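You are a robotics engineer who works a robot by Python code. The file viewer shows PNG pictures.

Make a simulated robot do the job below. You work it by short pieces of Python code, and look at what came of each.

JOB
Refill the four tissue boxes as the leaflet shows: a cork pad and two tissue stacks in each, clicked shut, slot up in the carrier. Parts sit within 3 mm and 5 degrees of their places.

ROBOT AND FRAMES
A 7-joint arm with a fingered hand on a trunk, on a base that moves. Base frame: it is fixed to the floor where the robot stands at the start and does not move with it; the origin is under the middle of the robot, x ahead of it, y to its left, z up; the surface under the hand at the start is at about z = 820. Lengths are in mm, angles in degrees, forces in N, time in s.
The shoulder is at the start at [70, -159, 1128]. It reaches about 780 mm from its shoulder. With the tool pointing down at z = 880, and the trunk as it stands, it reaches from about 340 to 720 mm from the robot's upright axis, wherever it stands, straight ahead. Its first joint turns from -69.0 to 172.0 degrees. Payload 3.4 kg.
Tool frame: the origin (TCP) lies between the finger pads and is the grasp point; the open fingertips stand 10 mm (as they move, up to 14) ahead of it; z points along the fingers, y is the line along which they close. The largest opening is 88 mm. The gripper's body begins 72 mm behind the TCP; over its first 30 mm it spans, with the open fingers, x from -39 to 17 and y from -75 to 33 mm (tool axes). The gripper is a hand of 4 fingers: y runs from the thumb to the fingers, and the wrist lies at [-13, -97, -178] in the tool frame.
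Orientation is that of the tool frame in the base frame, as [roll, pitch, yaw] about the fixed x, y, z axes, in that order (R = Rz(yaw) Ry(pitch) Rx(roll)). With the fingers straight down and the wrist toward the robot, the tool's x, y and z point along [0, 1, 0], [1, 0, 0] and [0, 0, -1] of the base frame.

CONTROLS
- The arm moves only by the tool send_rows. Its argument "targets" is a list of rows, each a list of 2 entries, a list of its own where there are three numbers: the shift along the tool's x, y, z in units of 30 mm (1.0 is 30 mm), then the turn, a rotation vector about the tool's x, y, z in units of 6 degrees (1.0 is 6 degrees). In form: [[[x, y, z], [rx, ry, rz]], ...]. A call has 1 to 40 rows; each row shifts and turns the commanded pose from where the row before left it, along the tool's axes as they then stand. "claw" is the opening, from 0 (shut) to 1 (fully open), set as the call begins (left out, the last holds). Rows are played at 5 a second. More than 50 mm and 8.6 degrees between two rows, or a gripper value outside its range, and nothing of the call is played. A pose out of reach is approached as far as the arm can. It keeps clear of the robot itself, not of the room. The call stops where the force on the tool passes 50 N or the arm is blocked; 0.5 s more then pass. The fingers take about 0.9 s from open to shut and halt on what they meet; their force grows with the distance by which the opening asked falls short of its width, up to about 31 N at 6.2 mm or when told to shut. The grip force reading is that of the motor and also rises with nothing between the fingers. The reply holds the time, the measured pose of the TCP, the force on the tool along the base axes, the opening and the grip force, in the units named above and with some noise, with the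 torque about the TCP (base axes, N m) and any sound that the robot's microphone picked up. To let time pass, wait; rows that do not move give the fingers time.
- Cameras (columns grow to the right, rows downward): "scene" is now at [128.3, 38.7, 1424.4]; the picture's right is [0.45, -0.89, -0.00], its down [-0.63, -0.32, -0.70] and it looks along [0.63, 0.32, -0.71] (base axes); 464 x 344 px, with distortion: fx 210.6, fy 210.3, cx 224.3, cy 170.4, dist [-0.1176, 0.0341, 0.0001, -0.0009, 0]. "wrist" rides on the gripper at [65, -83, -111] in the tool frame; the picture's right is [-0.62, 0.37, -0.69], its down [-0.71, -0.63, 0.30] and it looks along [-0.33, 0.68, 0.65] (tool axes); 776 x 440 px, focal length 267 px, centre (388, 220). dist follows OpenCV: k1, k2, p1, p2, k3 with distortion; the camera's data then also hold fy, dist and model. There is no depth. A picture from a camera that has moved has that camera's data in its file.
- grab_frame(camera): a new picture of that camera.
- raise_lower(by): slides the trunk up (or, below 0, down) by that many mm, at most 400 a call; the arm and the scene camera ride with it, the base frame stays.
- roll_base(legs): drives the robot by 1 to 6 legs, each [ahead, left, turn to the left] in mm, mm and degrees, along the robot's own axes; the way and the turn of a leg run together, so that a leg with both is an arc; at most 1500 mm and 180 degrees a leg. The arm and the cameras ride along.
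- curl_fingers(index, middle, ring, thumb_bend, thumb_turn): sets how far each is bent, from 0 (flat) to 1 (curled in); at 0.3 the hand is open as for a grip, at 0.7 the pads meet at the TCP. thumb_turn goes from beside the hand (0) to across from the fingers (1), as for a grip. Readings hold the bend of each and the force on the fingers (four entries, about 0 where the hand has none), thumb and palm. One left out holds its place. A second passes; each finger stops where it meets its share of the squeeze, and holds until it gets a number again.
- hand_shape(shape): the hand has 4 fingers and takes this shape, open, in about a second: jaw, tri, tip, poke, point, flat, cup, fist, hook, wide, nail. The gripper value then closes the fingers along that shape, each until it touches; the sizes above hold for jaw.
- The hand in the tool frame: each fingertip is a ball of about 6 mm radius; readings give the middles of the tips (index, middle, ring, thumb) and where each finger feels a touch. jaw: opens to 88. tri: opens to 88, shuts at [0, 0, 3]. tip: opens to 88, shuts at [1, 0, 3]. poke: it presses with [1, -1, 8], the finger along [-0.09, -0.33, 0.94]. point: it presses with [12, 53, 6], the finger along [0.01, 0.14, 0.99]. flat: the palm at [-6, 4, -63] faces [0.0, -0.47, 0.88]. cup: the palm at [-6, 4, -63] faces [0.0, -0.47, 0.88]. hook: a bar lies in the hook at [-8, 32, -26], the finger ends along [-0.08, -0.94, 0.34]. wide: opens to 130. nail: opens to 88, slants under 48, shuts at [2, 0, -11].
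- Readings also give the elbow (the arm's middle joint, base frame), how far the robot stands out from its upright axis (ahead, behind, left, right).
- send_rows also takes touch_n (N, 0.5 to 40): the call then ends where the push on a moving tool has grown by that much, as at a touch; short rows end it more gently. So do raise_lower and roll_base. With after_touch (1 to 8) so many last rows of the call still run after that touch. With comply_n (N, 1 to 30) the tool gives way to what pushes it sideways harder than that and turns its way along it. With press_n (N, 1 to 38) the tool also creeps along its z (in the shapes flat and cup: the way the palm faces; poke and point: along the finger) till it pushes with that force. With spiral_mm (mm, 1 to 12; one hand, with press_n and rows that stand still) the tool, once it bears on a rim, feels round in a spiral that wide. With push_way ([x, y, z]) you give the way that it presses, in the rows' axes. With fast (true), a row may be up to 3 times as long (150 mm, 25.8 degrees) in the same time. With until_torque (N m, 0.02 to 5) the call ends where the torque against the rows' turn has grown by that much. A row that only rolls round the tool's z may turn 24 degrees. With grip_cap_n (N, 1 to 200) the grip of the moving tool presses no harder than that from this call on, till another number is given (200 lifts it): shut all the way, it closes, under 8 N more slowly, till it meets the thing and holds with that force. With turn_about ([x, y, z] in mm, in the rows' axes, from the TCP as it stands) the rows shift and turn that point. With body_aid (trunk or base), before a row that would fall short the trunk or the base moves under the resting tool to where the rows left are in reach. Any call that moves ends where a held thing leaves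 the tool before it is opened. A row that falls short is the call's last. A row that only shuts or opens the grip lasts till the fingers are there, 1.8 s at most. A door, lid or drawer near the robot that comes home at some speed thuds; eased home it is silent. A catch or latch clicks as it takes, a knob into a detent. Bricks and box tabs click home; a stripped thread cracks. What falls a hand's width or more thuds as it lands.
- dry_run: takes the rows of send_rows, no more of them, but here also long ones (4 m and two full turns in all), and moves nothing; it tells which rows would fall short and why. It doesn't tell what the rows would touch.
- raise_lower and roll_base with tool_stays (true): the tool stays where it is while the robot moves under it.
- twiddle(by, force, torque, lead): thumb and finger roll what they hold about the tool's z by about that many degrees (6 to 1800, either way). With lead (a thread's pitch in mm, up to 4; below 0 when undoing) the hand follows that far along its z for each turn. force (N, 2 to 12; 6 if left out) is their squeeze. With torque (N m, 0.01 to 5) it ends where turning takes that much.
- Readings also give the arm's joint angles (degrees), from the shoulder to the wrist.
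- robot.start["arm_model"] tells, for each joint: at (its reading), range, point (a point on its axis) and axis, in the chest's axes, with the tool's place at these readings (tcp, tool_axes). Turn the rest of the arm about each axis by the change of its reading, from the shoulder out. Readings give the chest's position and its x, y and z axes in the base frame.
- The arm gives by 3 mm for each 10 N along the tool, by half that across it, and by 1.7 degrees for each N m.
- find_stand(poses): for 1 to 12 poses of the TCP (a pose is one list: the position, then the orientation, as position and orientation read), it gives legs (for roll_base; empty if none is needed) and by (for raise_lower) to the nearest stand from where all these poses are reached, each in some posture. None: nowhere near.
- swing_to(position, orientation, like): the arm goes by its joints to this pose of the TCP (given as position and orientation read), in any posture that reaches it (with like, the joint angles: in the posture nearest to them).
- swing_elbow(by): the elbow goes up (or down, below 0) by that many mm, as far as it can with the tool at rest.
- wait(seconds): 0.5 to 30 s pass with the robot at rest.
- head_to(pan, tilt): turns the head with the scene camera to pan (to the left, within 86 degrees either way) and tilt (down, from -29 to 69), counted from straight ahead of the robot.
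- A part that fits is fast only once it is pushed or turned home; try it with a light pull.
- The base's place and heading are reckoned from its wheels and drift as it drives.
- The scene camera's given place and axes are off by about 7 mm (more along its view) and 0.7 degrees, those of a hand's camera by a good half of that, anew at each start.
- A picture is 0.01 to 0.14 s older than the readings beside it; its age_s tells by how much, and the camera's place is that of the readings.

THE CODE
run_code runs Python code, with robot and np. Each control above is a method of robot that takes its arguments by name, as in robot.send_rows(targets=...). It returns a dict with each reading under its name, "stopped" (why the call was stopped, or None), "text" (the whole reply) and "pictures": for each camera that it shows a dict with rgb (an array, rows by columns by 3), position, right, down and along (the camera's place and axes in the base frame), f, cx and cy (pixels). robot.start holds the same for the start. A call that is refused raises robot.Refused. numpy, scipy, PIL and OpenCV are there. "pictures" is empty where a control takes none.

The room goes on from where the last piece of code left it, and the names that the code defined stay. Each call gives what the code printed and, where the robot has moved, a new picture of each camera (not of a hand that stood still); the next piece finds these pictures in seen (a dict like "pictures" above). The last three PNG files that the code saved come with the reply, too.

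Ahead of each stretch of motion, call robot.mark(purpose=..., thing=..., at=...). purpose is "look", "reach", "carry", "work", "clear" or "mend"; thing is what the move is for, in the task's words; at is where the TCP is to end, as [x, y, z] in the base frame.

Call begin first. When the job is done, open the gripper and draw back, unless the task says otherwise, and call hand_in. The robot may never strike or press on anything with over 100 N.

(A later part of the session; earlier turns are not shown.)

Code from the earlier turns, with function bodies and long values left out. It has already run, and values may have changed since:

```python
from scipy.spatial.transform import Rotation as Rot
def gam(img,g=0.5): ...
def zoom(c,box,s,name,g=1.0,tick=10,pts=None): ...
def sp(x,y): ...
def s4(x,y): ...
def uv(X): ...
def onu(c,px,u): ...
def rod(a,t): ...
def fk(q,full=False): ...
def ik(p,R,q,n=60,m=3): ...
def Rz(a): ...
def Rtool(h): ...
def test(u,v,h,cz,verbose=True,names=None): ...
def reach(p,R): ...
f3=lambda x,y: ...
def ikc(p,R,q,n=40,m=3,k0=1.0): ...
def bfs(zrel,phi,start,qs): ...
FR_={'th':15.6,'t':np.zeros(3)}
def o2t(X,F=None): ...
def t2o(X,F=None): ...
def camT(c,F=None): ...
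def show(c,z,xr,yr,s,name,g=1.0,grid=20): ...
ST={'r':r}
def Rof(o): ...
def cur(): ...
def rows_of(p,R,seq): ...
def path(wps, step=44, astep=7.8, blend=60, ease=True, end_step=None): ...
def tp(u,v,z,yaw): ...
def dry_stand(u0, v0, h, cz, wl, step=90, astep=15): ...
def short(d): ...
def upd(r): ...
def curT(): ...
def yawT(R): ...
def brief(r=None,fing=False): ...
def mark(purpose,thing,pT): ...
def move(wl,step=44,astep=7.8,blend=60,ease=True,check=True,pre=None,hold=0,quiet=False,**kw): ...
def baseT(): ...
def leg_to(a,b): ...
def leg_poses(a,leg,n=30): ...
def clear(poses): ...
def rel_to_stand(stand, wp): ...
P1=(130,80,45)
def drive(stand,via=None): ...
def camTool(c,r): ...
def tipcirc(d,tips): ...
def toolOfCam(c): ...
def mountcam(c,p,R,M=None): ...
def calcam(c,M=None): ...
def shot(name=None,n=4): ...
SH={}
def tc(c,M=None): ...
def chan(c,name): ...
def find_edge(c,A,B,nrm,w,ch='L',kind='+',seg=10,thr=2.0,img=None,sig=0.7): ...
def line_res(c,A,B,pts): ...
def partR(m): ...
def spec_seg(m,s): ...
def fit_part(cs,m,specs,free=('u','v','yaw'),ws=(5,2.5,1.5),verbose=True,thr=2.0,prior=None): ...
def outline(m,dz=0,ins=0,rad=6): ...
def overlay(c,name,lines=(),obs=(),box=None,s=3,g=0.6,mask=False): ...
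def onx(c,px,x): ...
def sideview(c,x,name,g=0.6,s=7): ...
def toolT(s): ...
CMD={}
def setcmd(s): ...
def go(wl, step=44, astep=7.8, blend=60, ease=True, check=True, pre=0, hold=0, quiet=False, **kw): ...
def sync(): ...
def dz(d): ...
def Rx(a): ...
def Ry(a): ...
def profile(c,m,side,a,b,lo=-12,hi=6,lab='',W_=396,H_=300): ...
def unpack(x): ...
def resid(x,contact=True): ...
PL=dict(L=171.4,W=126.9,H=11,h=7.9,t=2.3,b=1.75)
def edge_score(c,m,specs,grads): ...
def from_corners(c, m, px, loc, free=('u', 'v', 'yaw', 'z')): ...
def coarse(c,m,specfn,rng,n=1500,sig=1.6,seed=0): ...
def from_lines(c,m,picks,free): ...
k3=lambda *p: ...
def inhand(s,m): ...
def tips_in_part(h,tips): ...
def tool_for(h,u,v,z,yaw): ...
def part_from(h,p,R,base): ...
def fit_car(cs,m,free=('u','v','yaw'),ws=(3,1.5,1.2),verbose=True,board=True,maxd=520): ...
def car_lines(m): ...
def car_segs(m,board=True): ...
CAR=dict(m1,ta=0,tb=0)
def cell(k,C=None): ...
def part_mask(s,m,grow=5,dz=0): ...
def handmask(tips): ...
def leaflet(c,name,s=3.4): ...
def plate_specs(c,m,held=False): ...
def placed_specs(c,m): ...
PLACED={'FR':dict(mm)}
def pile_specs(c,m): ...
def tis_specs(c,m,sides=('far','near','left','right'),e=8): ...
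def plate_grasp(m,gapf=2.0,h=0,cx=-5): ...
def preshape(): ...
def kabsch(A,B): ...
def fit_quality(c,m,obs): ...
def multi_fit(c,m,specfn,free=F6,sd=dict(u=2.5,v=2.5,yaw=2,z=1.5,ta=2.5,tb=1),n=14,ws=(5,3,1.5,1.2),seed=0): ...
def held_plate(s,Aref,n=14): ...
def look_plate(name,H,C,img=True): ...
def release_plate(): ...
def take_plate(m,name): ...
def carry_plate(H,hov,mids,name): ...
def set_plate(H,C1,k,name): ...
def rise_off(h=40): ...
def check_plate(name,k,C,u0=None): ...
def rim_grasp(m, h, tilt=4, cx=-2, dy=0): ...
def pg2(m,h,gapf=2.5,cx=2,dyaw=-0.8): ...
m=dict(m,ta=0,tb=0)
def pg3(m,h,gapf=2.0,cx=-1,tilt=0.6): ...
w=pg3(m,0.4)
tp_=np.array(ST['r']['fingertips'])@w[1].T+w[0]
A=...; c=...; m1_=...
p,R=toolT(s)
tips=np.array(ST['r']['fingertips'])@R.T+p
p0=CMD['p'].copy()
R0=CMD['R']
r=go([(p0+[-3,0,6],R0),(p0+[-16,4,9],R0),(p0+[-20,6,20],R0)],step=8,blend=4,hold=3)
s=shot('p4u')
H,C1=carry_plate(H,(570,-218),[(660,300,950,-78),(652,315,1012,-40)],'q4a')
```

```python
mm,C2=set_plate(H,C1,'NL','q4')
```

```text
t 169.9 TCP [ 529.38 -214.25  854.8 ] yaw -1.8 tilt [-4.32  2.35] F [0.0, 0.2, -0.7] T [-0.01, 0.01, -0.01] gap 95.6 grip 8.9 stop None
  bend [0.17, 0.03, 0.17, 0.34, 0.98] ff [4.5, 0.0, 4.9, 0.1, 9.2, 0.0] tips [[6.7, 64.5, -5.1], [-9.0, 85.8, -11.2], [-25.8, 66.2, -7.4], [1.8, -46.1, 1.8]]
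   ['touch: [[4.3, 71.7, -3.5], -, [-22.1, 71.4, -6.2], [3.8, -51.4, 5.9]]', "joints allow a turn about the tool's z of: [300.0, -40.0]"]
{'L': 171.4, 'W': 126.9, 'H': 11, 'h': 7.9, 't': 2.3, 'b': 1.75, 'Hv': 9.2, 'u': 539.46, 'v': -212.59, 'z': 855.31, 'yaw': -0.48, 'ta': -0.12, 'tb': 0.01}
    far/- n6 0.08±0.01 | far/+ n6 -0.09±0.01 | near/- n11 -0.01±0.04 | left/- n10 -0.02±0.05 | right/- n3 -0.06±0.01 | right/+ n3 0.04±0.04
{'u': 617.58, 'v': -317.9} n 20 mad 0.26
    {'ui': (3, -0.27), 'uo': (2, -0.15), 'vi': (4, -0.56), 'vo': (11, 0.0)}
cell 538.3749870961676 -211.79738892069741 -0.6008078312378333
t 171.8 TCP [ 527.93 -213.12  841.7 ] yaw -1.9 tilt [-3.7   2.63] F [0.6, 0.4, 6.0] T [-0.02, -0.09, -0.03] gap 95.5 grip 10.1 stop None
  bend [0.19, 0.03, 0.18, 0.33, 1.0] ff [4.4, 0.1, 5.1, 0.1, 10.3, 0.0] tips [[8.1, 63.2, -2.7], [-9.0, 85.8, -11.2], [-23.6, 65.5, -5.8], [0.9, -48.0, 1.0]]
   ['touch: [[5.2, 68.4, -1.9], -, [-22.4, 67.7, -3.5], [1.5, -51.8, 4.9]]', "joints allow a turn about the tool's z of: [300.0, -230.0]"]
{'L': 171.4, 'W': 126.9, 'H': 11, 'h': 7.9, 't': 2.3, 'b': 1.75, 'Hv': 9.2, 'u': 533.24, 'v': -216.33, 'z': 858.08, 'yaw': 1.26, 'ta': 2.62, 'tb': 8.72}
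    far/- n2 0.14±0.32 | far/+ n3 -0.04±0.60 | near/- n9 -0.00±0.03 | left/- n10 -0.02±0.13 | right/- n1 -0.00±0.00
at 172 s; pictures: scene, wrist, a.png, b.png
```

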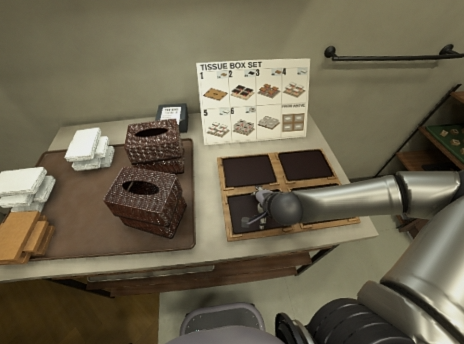

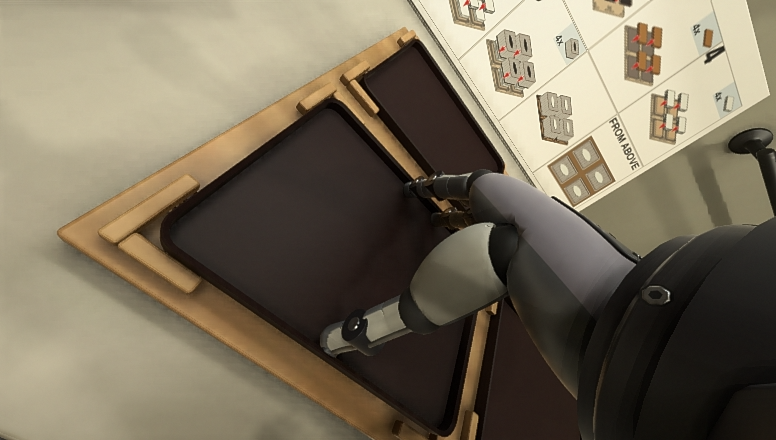

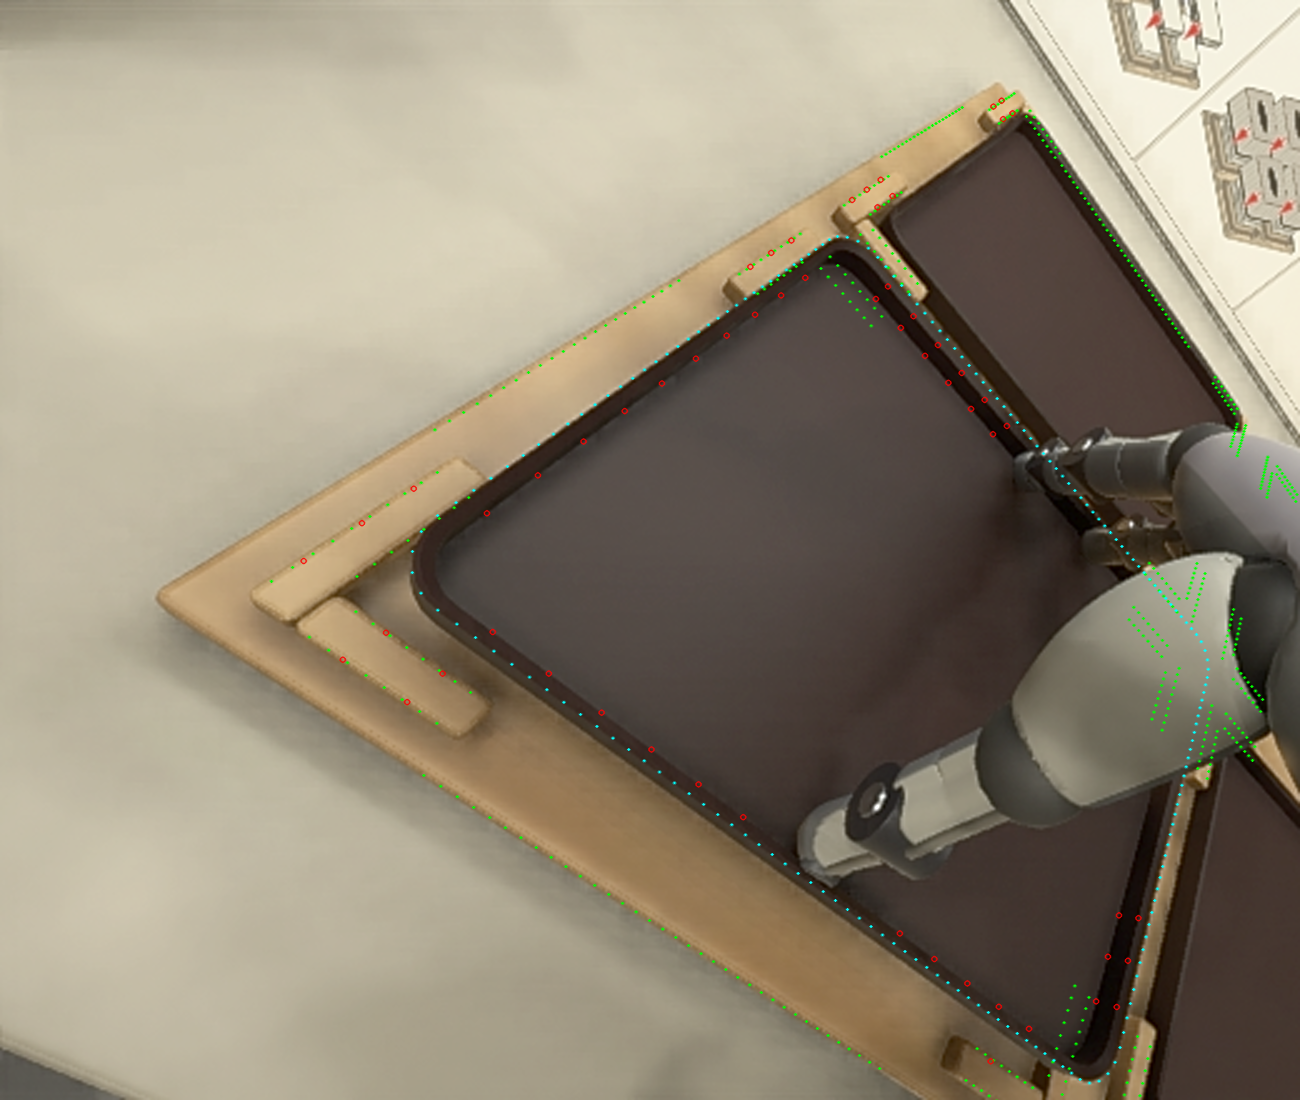

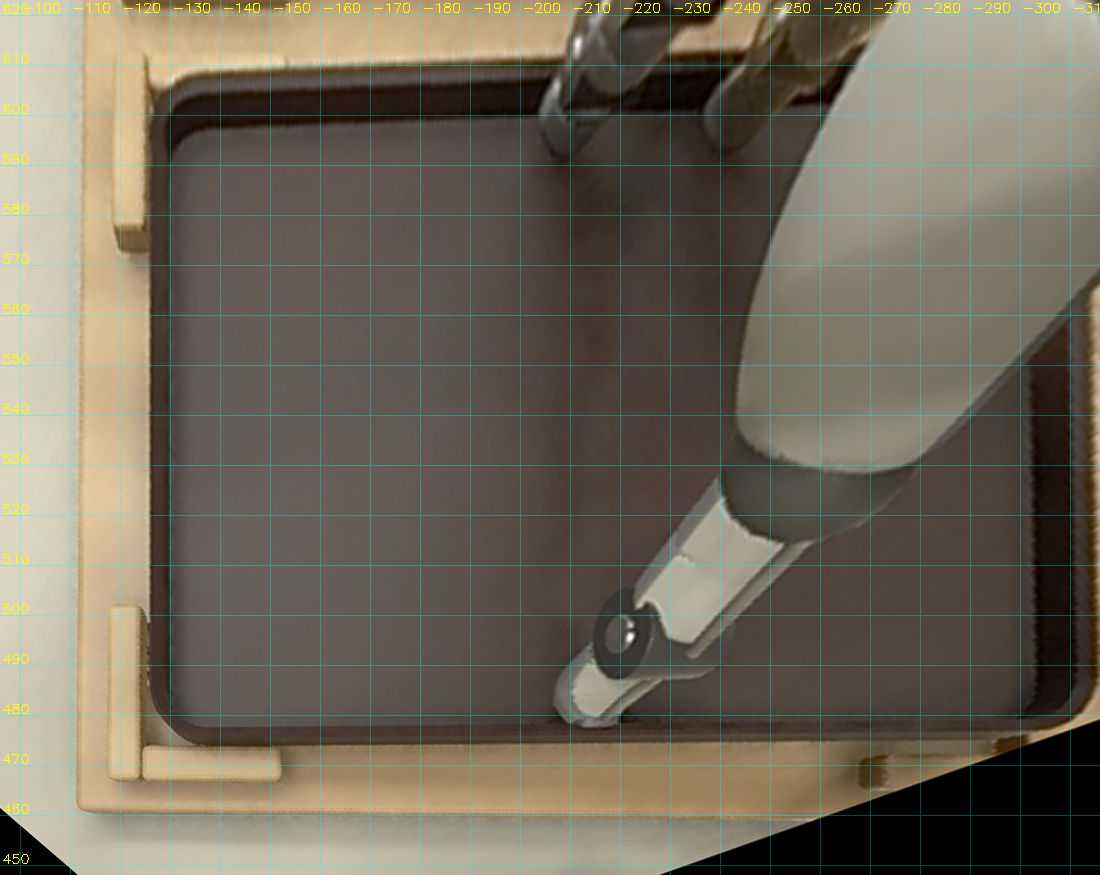

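```python
s=shot('q4c');c=tc(s);m0=part_from(H,*toolT(s),PL);print(m0,toolT(s)[0])
mm,obs=multi_fit(c,m0,lambda c,m:plate_specs(c,m,False),n=16,sd=dict(u=1,v=1,yaw=0.5,z=1.5,ta=1.5,tb=1.5),ws=(3,2,1.2))
cc=dict(c,mask=c['mask']|part_mask(s,mm,2))
C3,obs2=fit_car(cc,C2,free=('u','v','yaw','z'),ws=(2.0,1.2,1.0),board=False);print(cell('NL',C3))
overlay(cc,'a.png',car_lines(C3)+[outline(mm,rad=10)],obs2+[(cc,a,b) for _,a,b in obs],box=(40,0,540,440),s=3,g=0.6)
print(outline(mm,11,rad=10)[::20])
```

```text
{'L': 171.4, 'W': 126.9, 'H': 11, 'h': 7.9, 't': 2.3, 'b': 1.75, 'Hv': 9.2, 'u': np.float64(539.0862190923629), 'v': np.float64(-212.92837863104123), 'z': np.float64(844.5994148773367), 'yaw': np.float64(-0.7139596181968999), 'ta': np.float64(0.183642666740058), 'tb': np.float64(-0.5443081814849112)} [ 528.96 -212.34  843.07]
{'L': 171.4, 'W': 126.9, 'H': 11, 'h': 7.9, 't': 2.3, 'b': 1.75, 'Hv': 9.2, 'u': 537.71, 'v': -212.78, 'z': 846.5, 'yaw': 0.16, 'ta': -1.84, 'tb': 0.81}
    far/- n6 0.09±0.02 | far/+ n6 -0.08±0.02 | near/- n11 -0.00±0.04 | left/- n10 -0.00±0.04 | right/- n3 -0.07±0.02 | right/+ n4 0.06±0.04
   inliers 40
{'u': 618.18, 'v': -318.73, 'yaw': -0.41, 'z': 837.02} n 20 mad 0.10
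    {'uo': (4, -0.11), 'vi': (4, -0.15), 'vo': (12, -0.04)}
(np.float64(538.6232891388827), np.float64(-212.88289129952145), -0.41277462974365503)
[[ 600.77 -137.31  832.19]
 [ 544.93 -127.46  832.65]
 [ 483.85 -127.62  833.51]
 [ 474.02 -183.04  835.43]
 [ 474.2  -243.56  837.37]
 [ 484.37 -298.93  839.01]
 [ 545.45 -298.77  838.15]
 [ 601.23 -288.64  837.05]
 [ 601.04 -228.11  835.1 ]
 [ 600.86 -167.58  833.16]]
at 172 s; pictures: a.png
```

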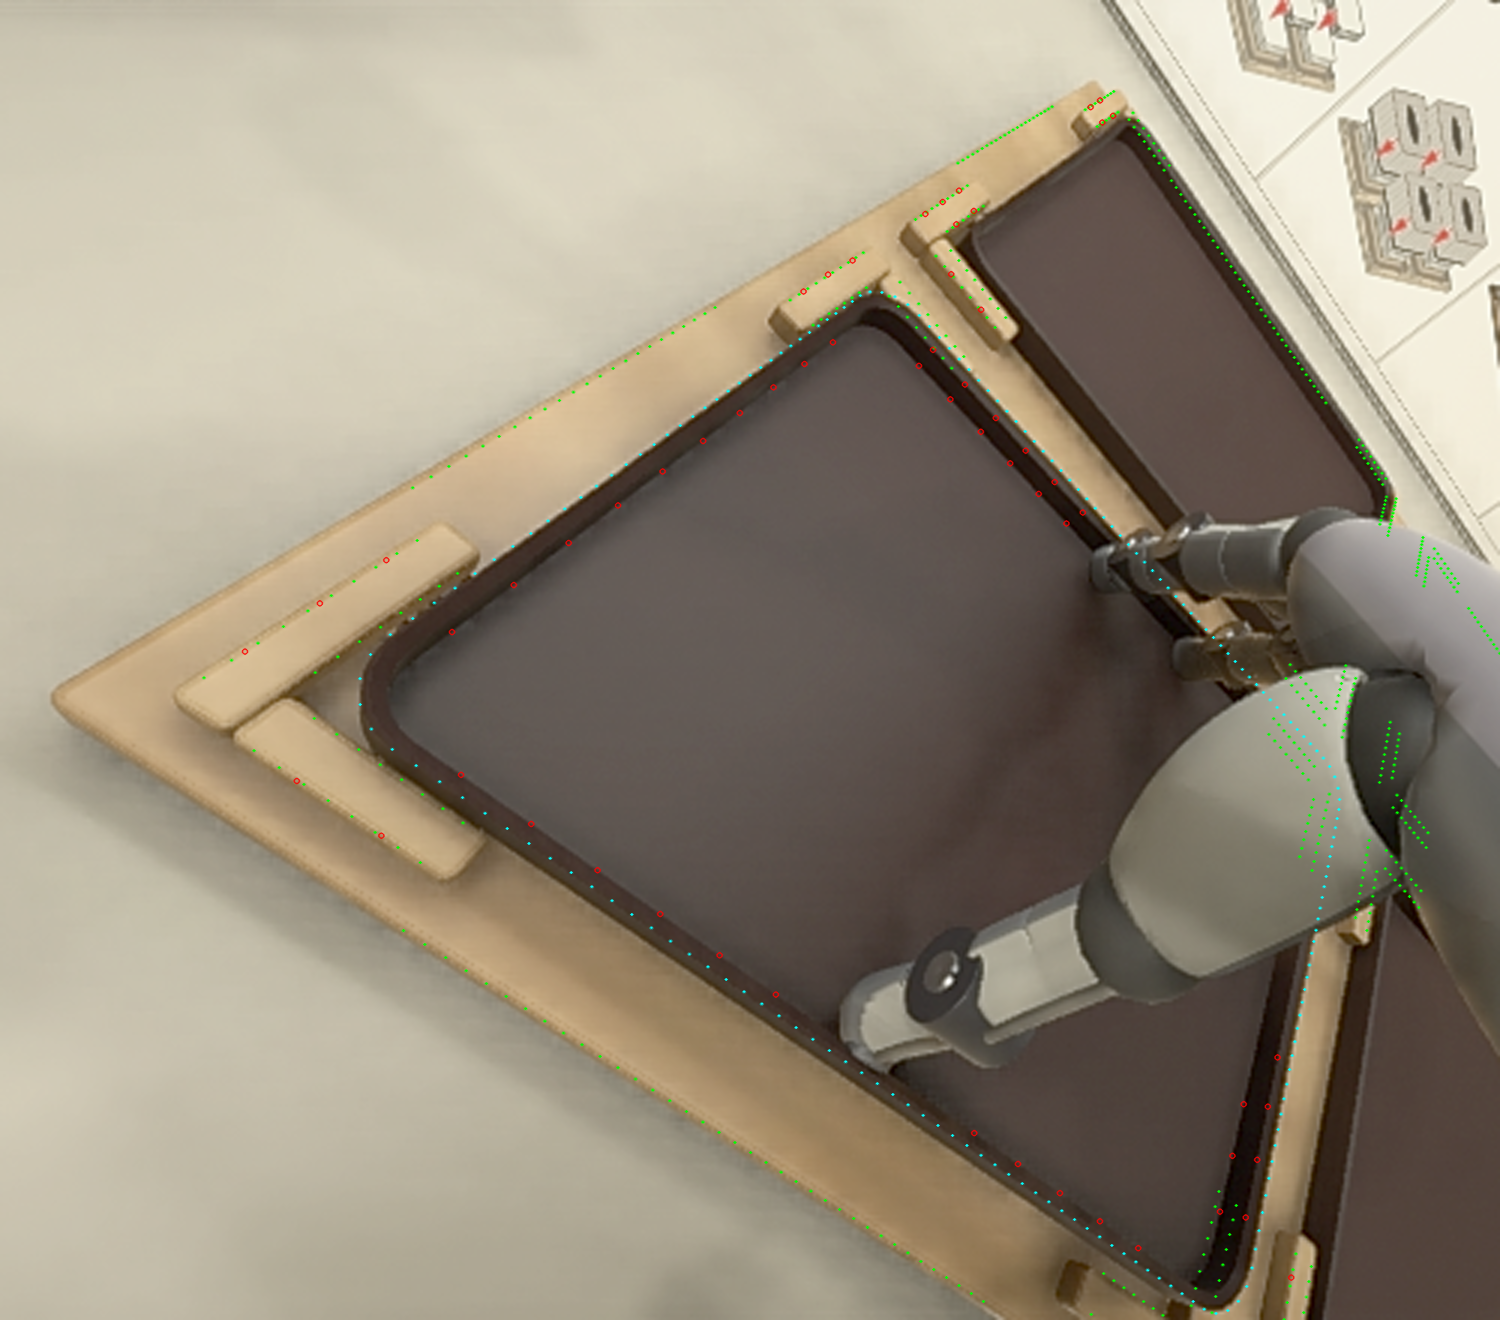

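```python
setcmd(s);p0=CMD['p'].copy();R0=CMD['R']
ctr=np.array([mm['u'],mm['v'],p0[2]])
def adj(du,dv,dzz,dy): return (ctr+Rz(dy)@(p0-ctr)+[du,dv,dzz],Rz(dy)@R0)
mark('mend','box base plate',adj(0.8,2,-2,-0.6)[0])
r=go([adj(0.4,1.0,2.0,-0.3),adj(0.8,2,2.0,-0.6),adj(0.8,2,-1.8,-0.6)],step=2,blend=0.5,hold=1,ease=False)
s=shot('q4d');c=tc(s);m0=part_from(H,*toolT(s),PL);print(toolT(s)[0])
mm,obs=multi_fit(c,m0,lambda c,m:plate_specs(c,m,False),n=16,sd=dict(u=1,v=1,yaw=0.5,z=1.5,ta=1.5,tb=1.5),ws=(3,2,1.2))
cc=dict(c,mask=c['mask']|part_mask(s,mm,2))
C3,obs2=fit_car(cc,C3,free=('u','v','yaw','z'),ws=(2.0,1.2,1.0),board=False);print(cell('NL',C3))
overlay(cc,'a.png',car_lines(C3)+[outline(mm,rad=10)],obs2+[(cc,a,b) for _,a,b in obs],box=(40,0,540,440),s=3,g=0.6)
print(outline(mm,11,rad=10)[::20])
```

```text
t 173.5 TCP [ 528.34 -211.68  840.  ] yaw -2.1 tilt [-4.19  2.76] F [-0.7, -1.7, 1.5] T [-0.04, 0.06, -0.01] gap 96.2 grip 8.7 stop None
  bend [0.18, 0.03, 0.16, 0.33, 1.0] ff [5.1, 0.0, 3.4, 0.0, 7.4, 0.0] tips [[7.6, 65.2, -6.6], [-9.0, 85.8, -11.2], [-22.9, 65.9, -6.7], [4.8, -46.6, 1.9]]
   ['touch: [[6.2, 70.4, -6.4], -, [-20.8, 70.7, -5.0], [6.5, -50.5, 3.8]]', "joints allow a turn about the tool's z of: [300.0, -230.0]"]
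[ 528.47 -210.58  839.37]
{'L': 171.4, 'W': 126.9, 'H': 11, 'h': 7.9, 't': 2.3, 'b': 1.75, 'Hv': 9.2, 'u': 539.02, 'v': -210.21, 'z': 842.63, 'yaw': -0.55, 'ta': -0.03, 'tb': -0.15}
    far/- n6 0.10±0.03 | far/+ n6 -0.09±0.02 | near/- n11 -0.00±0.71 | left/- n10 -0.01±0.06 | right/- n3 -0.04±0.01 | right/+ n3 0.05±0.03
   inliers 38
{'u': 618.4, 'v': -317.89, 'yaw': -0.38, 'z': 836.76} n 20 mad 0.13
    {'uo': (4, -0.14), 'vi': (4, -0.16), 'vo': (12, -0.03)}
(np.float64(538.7894730567322), np.float64(-212.0880455857307), -0.3835332791428725)
[[ 603.23 -135.13  831.76]
 [ 547.51 -124.59  831.6 ]
 [ 486.43 -124.    831.44]
 [ 475.89 -179.32  831.44]
 [ 475.31 -239.88  831.47]
 [ 484.77 -295.39  831.53]
 [ 545.85 -295.98  831.69]
 [ 601.76 -286.53  831.84]
 [ 602.35 -225.97  831.81]
 [ 602.93 -165.41  831.77]]
at 173 s; pictures: scene, wrist, a.png
```

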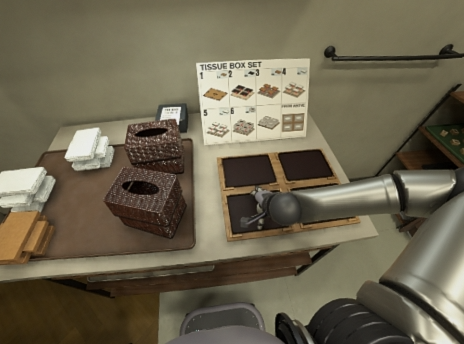

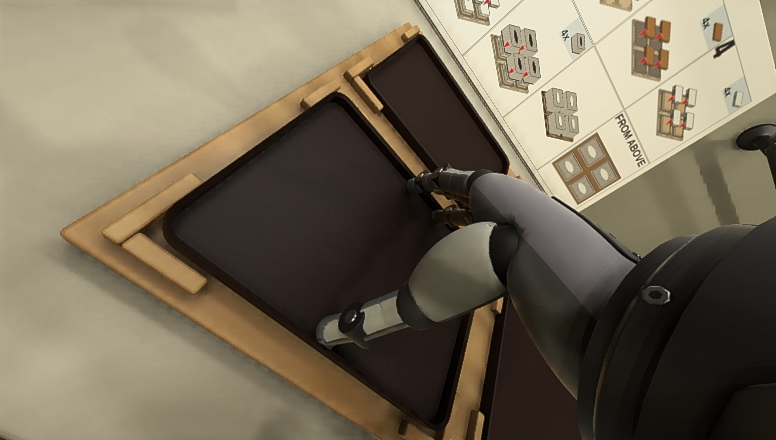

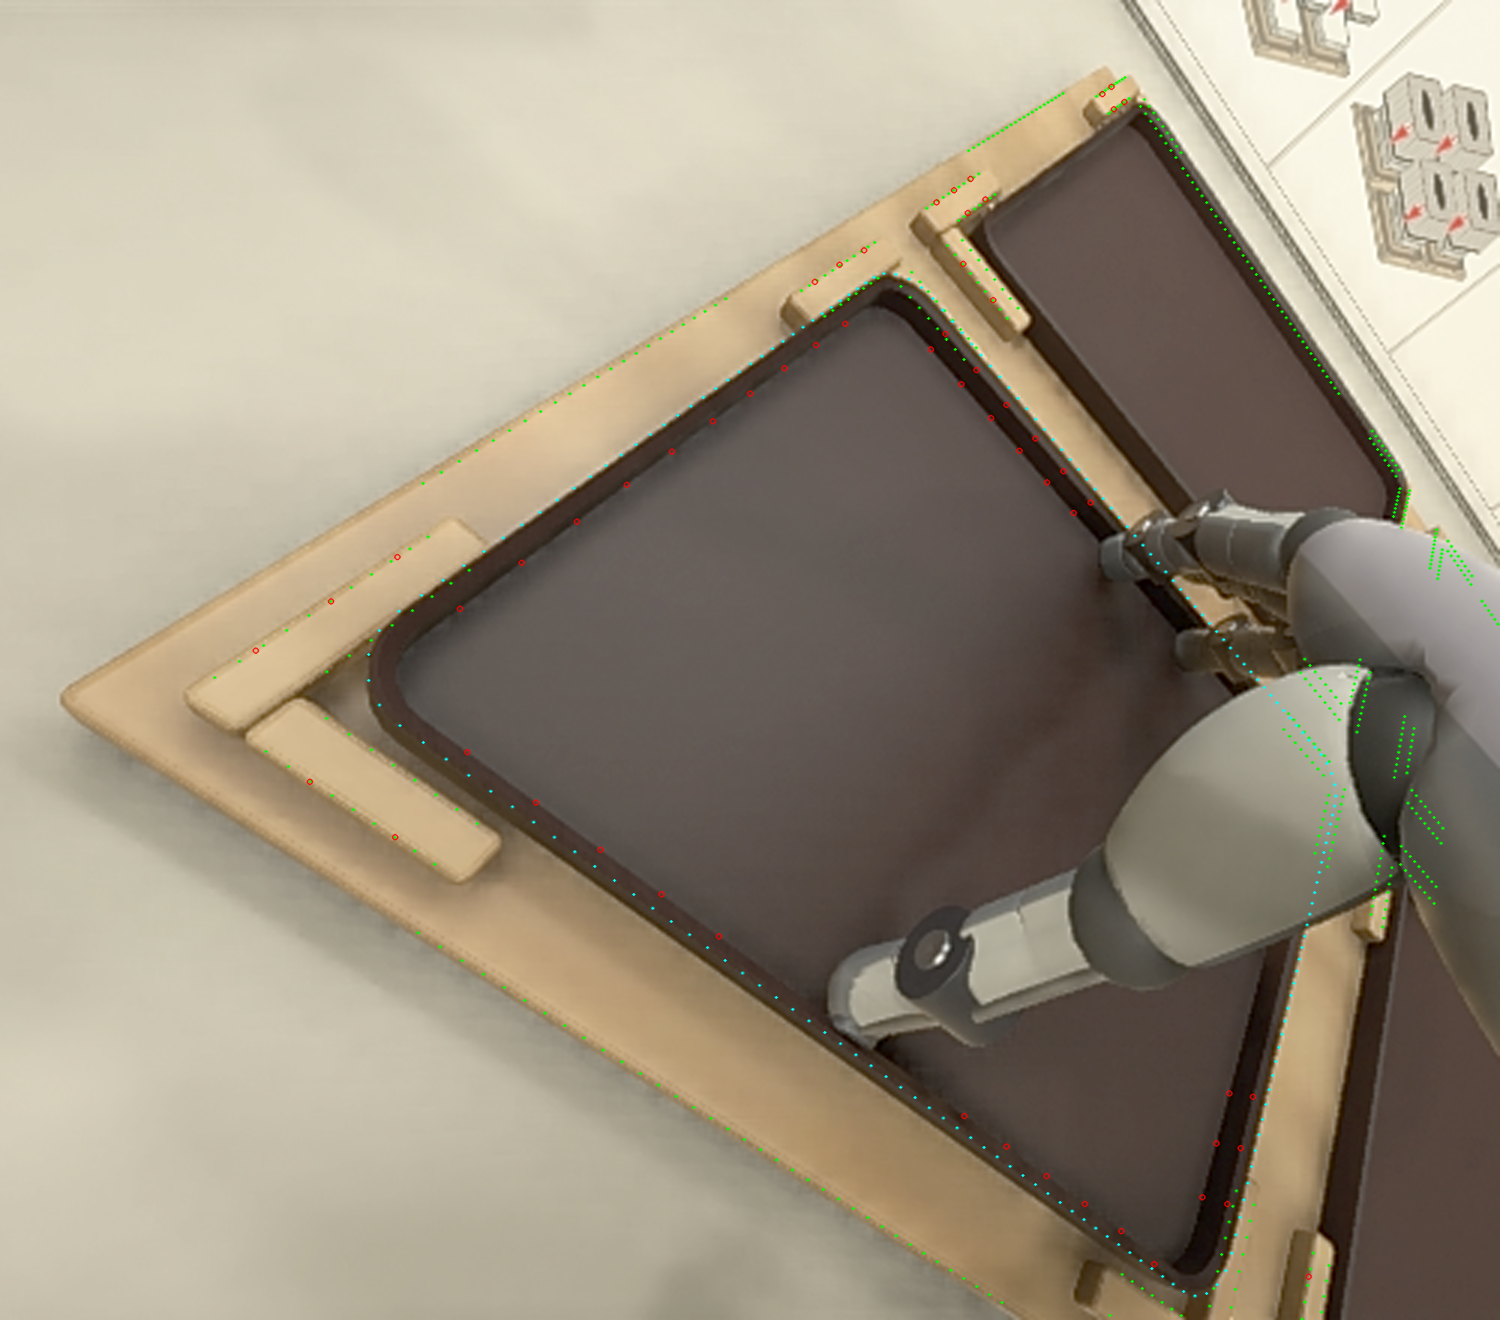

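```python
PLACED['NL']=dict(mm);CAR.update(u=C3['u'],v=C3['v'],yaw=C3['yaw'])
def pose6(w):
    p=t2o(w[0]);R=Rz(FR_['th'])@w[1];return [float(x) for x in p]+[float(x) for x in Rot.from_matrix(R).as_euler('xyz',degrees=True)]
cells=[tp(699,-422,850,0),tp(699,-213,850,0),tp(537,-422,850,0),tp(538,-212,850,0)]
for nm,ex in (('cork0',[tp(520,500,840,0)]),('cork90',[tp(520,500,875,90)]),('cork-90',[tp(520,500,875,-90)])):
    for cs,cn in ((cells,'all'),([cells[1],cells[3]],'left')):
        try:
            d=robot.find_stand(poses=[pose6(w) for w in cs+ex]);print(nm,cn,d['text'])
        except Exception as e: print(nm,e)
print(baseT())
```

```text
cork0 all legs: [[75.0, 0.0, 0.0], [0.0, 0.0, 90.0]]
by: -100.0
cork0 left legs: [[0.0, 150.0, 0.0], [0.0, 0.0, 60.0]]
by: 0.0
cork90 all legs: [[0.0, 75.0, 0.0], [0.0, 0.0, 60.0]]
by: -100.0
cork90 left legs: [[75.0, 225.0, 0.0]]
by: 0.0
cork-90 all legs: None
by: None
cork-90 left legs: [[75.0, 150.0, 0.0], [0.0, 0.0, 90.0]]
by: -100.0
[131.85 -61.     0.5 ]
at 173 s; pictures: scene, wrist
```

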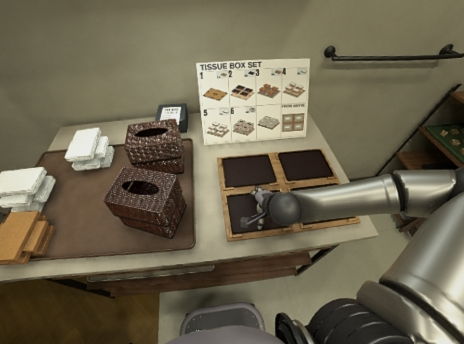

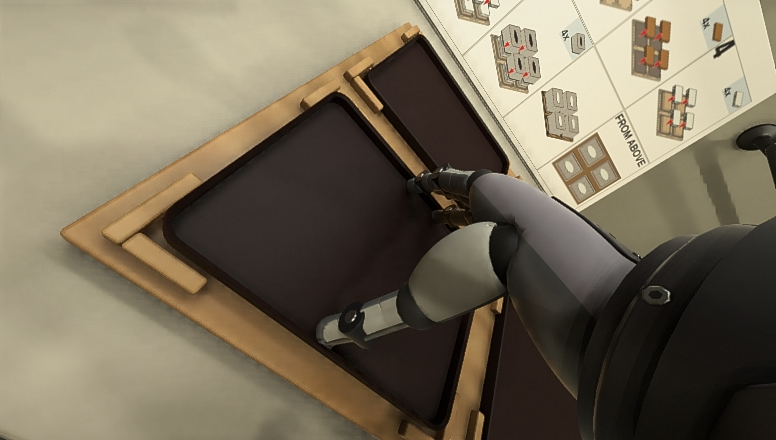

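```python
setcmd(SH['q4d'])
mark('clear','box base plate',CMD['p']+[0,0,30])
r=upd(robot.curl_fingers(index=0.21,ring=0.21,thumb_bend=0.38,thumb_turn=1.0));brief(r,True)
if max(r['finger forces'])<2.5:
    r=go([dz(30)],step=20)
    s=shot('q4e');c=tc(s);setcmd(s)
    mm,obs=multi_fit(c,PLACED['NL'],placed_specs,n=5,sd=dict(u=1,v=1,yaw=0.7,z=0.7,ta=0.5,tb=0.5),ws=(3,1.5,1.2))
    wq=tp(520,500,990,90);w=rel_to_stand(P1,wq);print(w[0],yawT(w[1]))
    mark('reach','cork pad',tp(520,500,878,90)[0])
    r=go([(CMD['p']+[5,0,70],CMD['R']),w],claw=0.8)
    r=drive(P1)
    s=shot('k1a');setcmd(s);c=tc(s)
    show(c,883,(400,640),(380,620),4,'a.png',0.8,20)
```

```text
t 175.0 TCP [ 528.95 -210.6   838.9 ] yaw -2.2 tilt [-3.69  2.75] F [-1.5, 0.7, 2.9] T [-0.07, -0.17, 0.08] gap 93.1 grip 0.9 stop None
  bend [0.17, 0.03, 0.17, 0.33, 0.97] ff [0.1, 0.0, 2.5, 0.0, 0.2, 0.0] tips [[3.4, 64.0, -4.9], [-9.0, 85.8, -11.2], [-27.0, 64.9, -5.4], [13.9, -42.4, 1.7]]
   ['mean force: [0.29, -0.2, 3.59]', 'touch: [-, -, [-26.7, 65.7, -1.2], -]']
at 175 s; pictures: scene, wrist
```

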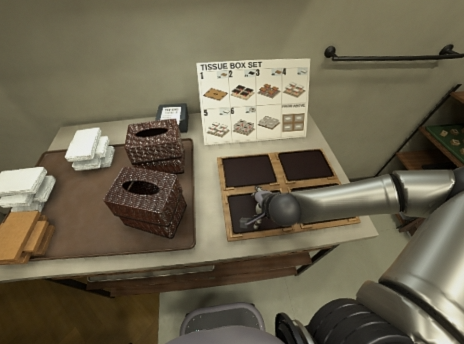

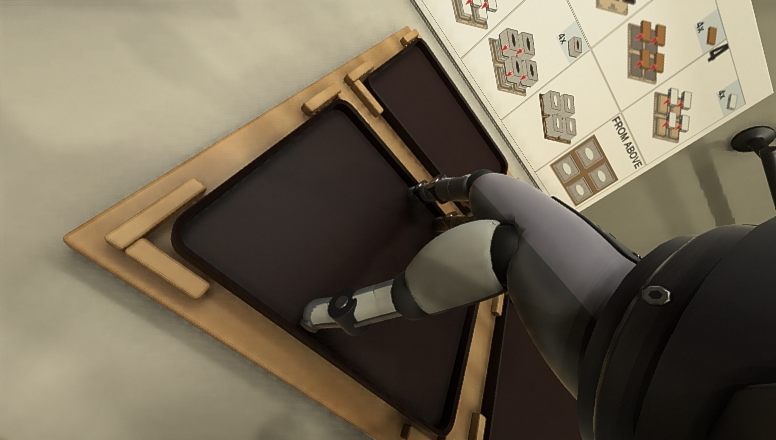

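```python
s=shot('q4d2');setcmd(s)
r=go([dz(32)],step=16)
s=shot('q4e');c=tc(s);setcmd(s)
mm,obs=multi_fit(c,PLACED['NL'],placed_specs,n=10,sd=dict(u=1.5,v=2,yaw=0.7,z=0.7,ta=0.5,tb=0.5),ws=(3,1.5,1.2))
cc=dict(c,mask=c['mask']|part_mask(s,mm,2))
C3,obs2=fit_car(cc,C3,free=('u','v','yaw','z'),ws=(2.0,1.2,1.0),board=False);print(cell('NL',C3))
overlay(cc,'a.png',car_lines(C3)+[outline(mm,rad=10)],obs2+[(cc,a,b) for _,a,b in obs],box=(40,0,540,440),s=3,g=0.6)
```

```text
t 176.4 TCP [ 528.35 -211.27  870.  ] yaw -2.3 tilt [-3.98  2.87] F [-0.3, -0.4, -0.5] T [0.0, -0.02, 0.01] gap 88.2 grip 0.1 stop None
  bend [0.21, 0.03, 0.21, 0.33, 0.96] ff [0.0, 0.0, 0.1, 0.1, 0.0, 0.0] tips [[6.4, 59.2, -2.2], [-9.0, 85.8, -11.2], [-25.0, 61.2, -3.7], [14.2, -43.7, 1.9]]
   ["joints allow a turn about the tool's z of: [300.0, -40.0]"]
{'L': 171.4, 'W': 126.9, 'H': 11, 'h': 7.9, 't': 2.3, 'b': 1.75, 'Hv': 9.2, 'u': 536.56, 'v': -209.47, 'z': 843.12, 'yaw': -0.53, 'ta': -0.03, 'tb': 0.1}
    far/- n12 0.11±0.04 | far/+ n12 -0.12±0.04 | near/- n15 -0.05±0.09 | left/- n10 -0.05±0.10 | right/- n3 -0.01±0.04 | right/+ n3 0.03±0.02 | left/+ n6 0.04±0.02 | right/+ n3 0.05±0.03 | near/+ n10 0.04±0.03
   inliers 74
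{'u': 617.9, 'v': -317.29, 'yaw': -0.48, 'z': 837.1} n 24 mad 0.13
    {'ui': (2, 0.51), 'uo': (5, -0.01), 'vi': (5, -0.22), 'vo': (12, -0.07)}
(np.float64(538.4730730046703), np.float64(-211.3502363505741), -0.48134422459614556)
at 176 s; pictures: scene, wrist, a.png
```

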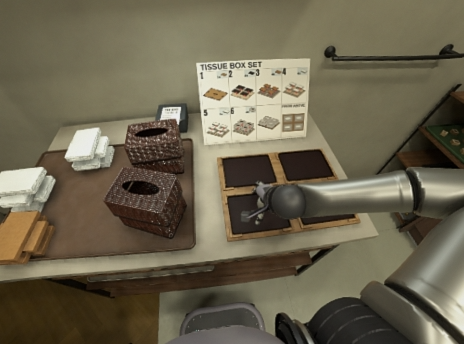

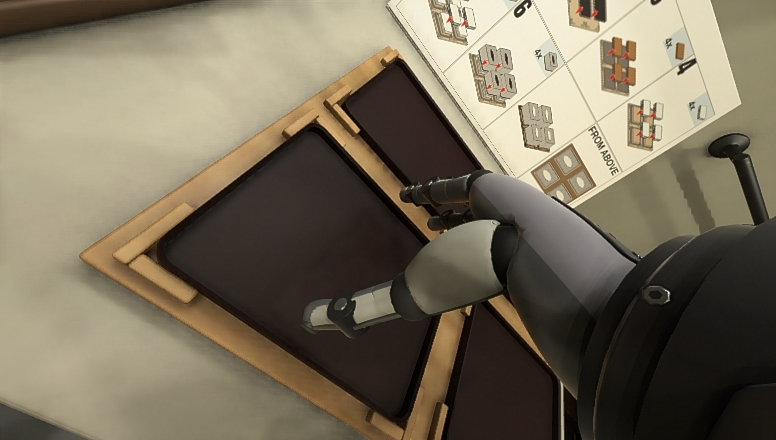

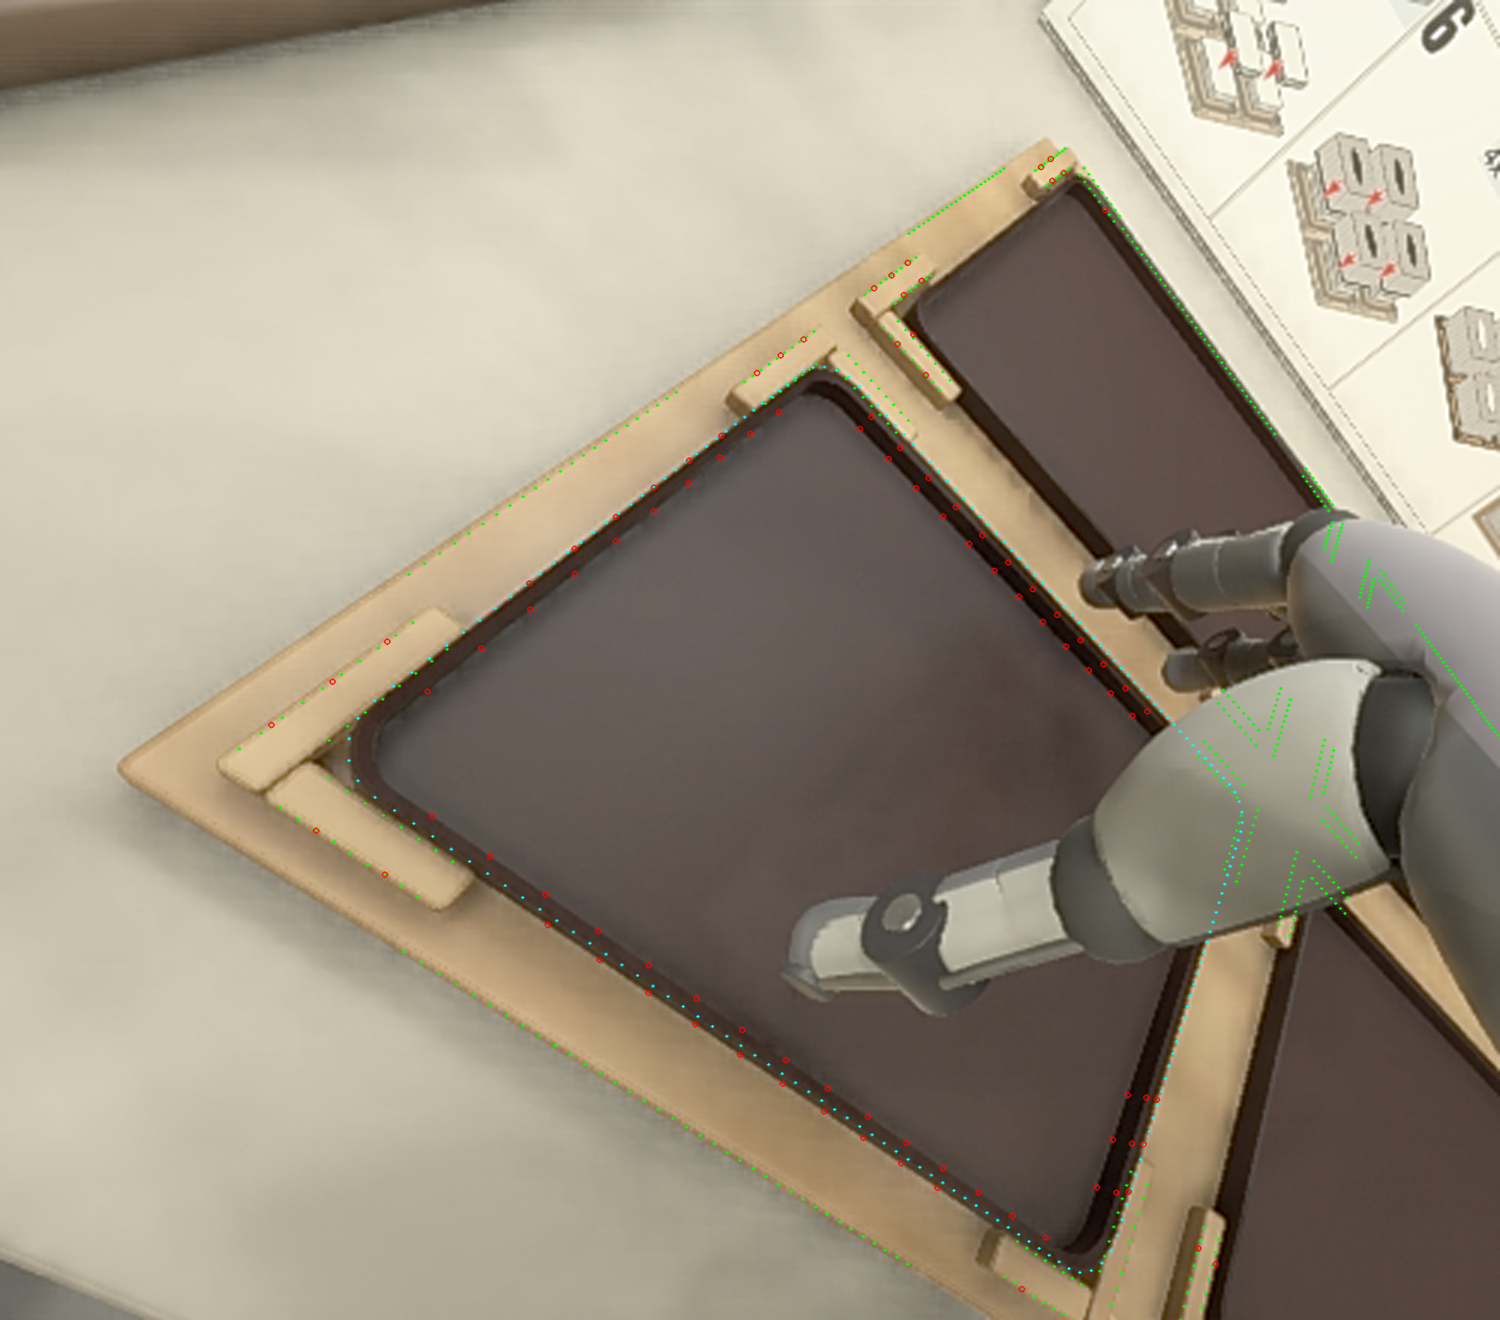

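```python
PLACED['NL']=dict(mm)
wq=tp(520,500,990,90);w=rel_to_stand(P1,wq);print(w[0],yawT(w[1]))
mark('reach','cork pad',tp(520,500,878,90)[0])
r=go([w],claw=0.8)
r=drive(P1)
s=shot('k1a');setcmd(s);c=tc(s)
show(c,883,(400,640),(380,620),4,'a.png',0.8,20)
```

```text
[704.38 -33.7  990.  ] 45.599999999999994
t 178.5 TCP [706.24 -33.76 989.3 ] yaw 45.3 tilt [0.14 0.  ] F [-0.7, -0.9, 0.2] T [-0.04, 0.03, 0.0] gap 99.7 grip 0.1 stop None
  bend [0.24, 0.25, 0.23, 0.03, 1.0] ff [0.0, 0.0, 0.0, 0.0, 0.0, 0.1] tips [[5.6, 55.5, -0.6], [-9.3, 57.4, -1.5], [-23.3, 58.4, -4.1], [-0.8, -57.2, -3.5]]
   ["joints allow a turn about the tool's z of: [130.0, 0.0]"]
base [126.91  81.58  44.9 ] stop None
t 181.2 TCP [520.12 502.23 989.3 ] yaw 89.8 tilt [0.1 0.1] F [0.3, 0.9, 0.6] T [-0.01, 0.02, 0.02] gap 99.7 grip 0.0 stop None
at 181 s; pictures: scene, wrist, a.png
```

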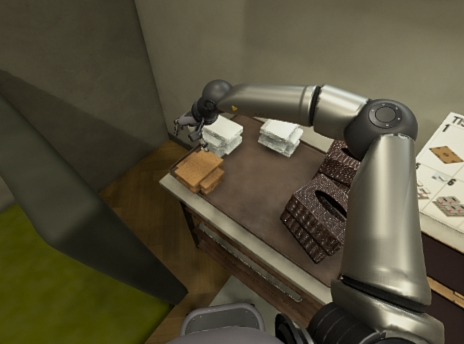

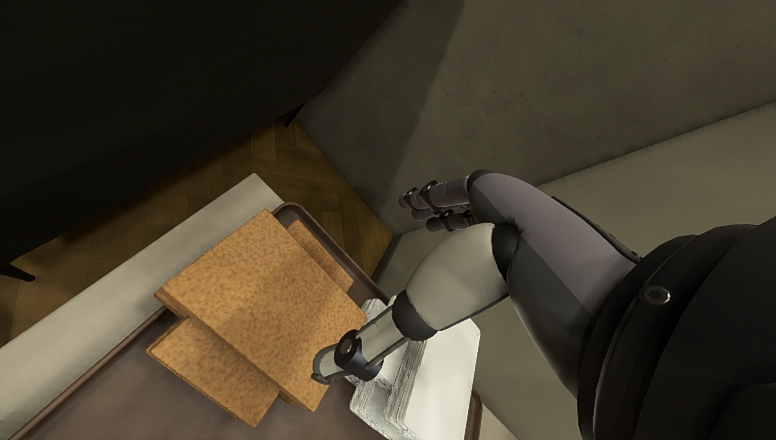

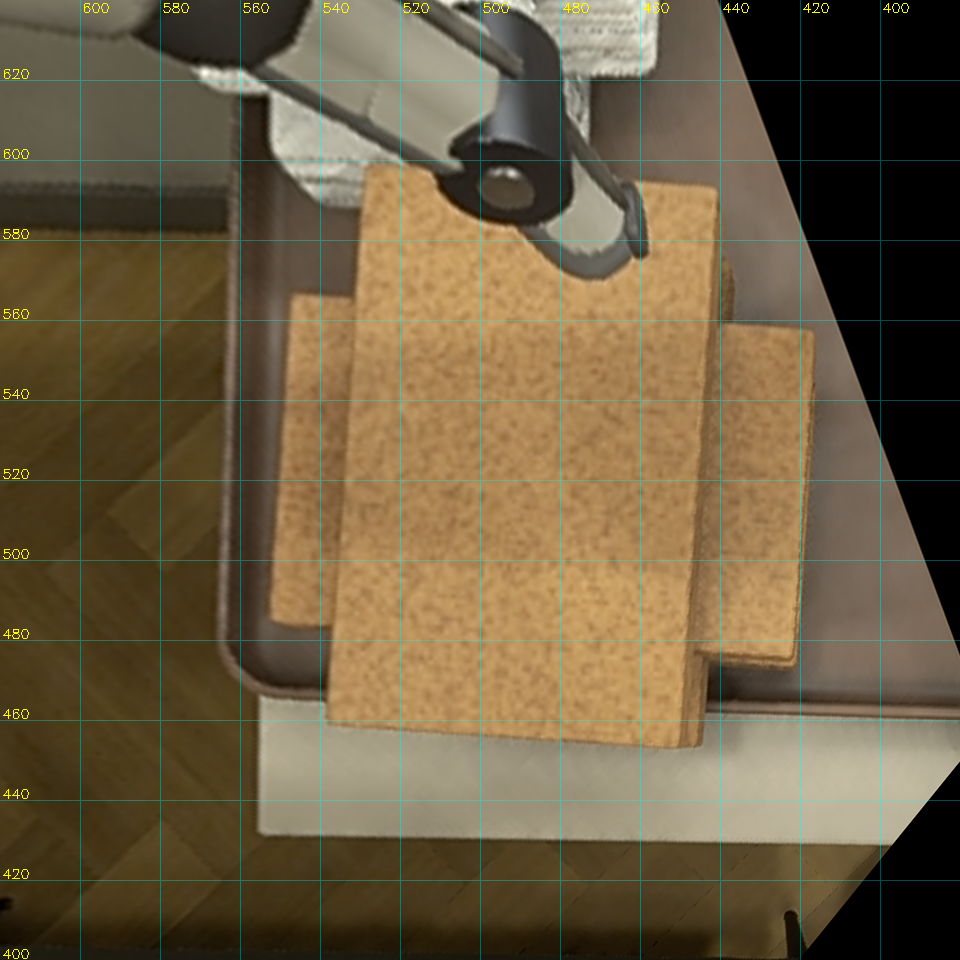

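```python
def box_specs(c,m,ch='R',e=6,sides=('far','near','left','right'),bottom=True,kind='a'):
    R=partR(m);l=R.T@(c['position']-[m['u'],m['v'],m['z']]);sp_=[]
    for side,d,hw,ext in(('far',l[0],m['W']/2,m['L']/2),('near',-l[0],m['W']/2,m['L']/2),('left',l[1],m['L']/2,m['W']/2),('right',-l[1],m['L']/2,m['W']/2)):
        if side not in sides: continue
        if d<hw-1 or d>hw+22: sp_.append((side,0,0,kind,ch,-ext+e,ext-e))
        if d>hw+22 and bottom: sp_.append((side,'H',0,kind,ch,-ext+e,ext-e))
    return sp_
CK=dict(L=140.5,W=88,H=15.2)
s=SH['k1a'];c=tc(s);print(c['position'])
m=dict(CK,u=526,v=489.4,z=883,yaw=86.2)
m,obs=fit_part(c,m,box_specs(c,m),free=('u','v','yaw','L','W','H'),ws=(2.5,1.5,1.2))
m2=dict(m,z=m['z']-15.2,u=521,v=489,yaw=-3.8)
sp2=[('left',0,0,'a','R',-38,38),('right',0,0,'a','R',-38,38)]+[(sd,0,0,'a','R',a,b) for sd in('far','near') for a,b in((-67,-48),(52,67))]
m2,obs2=fit_part(c,m2,sp2,free=('u','v','yaw','z'),ws=(6,3,1.5,1.2))
overlay(c,'a.png',[outline(m,rad=0.5),outline(m,m['H'],rad=0.5),outline(m2,rad=0.5),outline(m2,m2['H'],rad=0.5)],obs+obs2,s=4,g=0.8)
```

```text
[ 455.6   415.9  1099.94]
{'L': 140.09, 'W': 87.86, 'H': 0.0, 'u': 526.42, 'v': 489.42, 'z': 883, 'yaw': 86.0}
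    far/a n12 -0.03±0.25 | near/a n13 -0.02±0.14 | near/a n13 -0.02±0.14 | left/a n8 0.00±0.14 | right/a n1 -0.00±0.00
{'L': 140.09, 'W': 87.86, 'H': 0.0, 'u': 525.87, 'v': 489.4, 'z': 867.72, 'yaw': -3.96}
    left/a n8 -0.02±0.06 | right/a n8 0.01±0.11 | far/a n2 -0.05±0.08 | far/a n1 -0.12±0.00 | near/a n2 0.14±0.03 | near/a n1 -0.26±0.00
at 181 s; pictures: a.png
```

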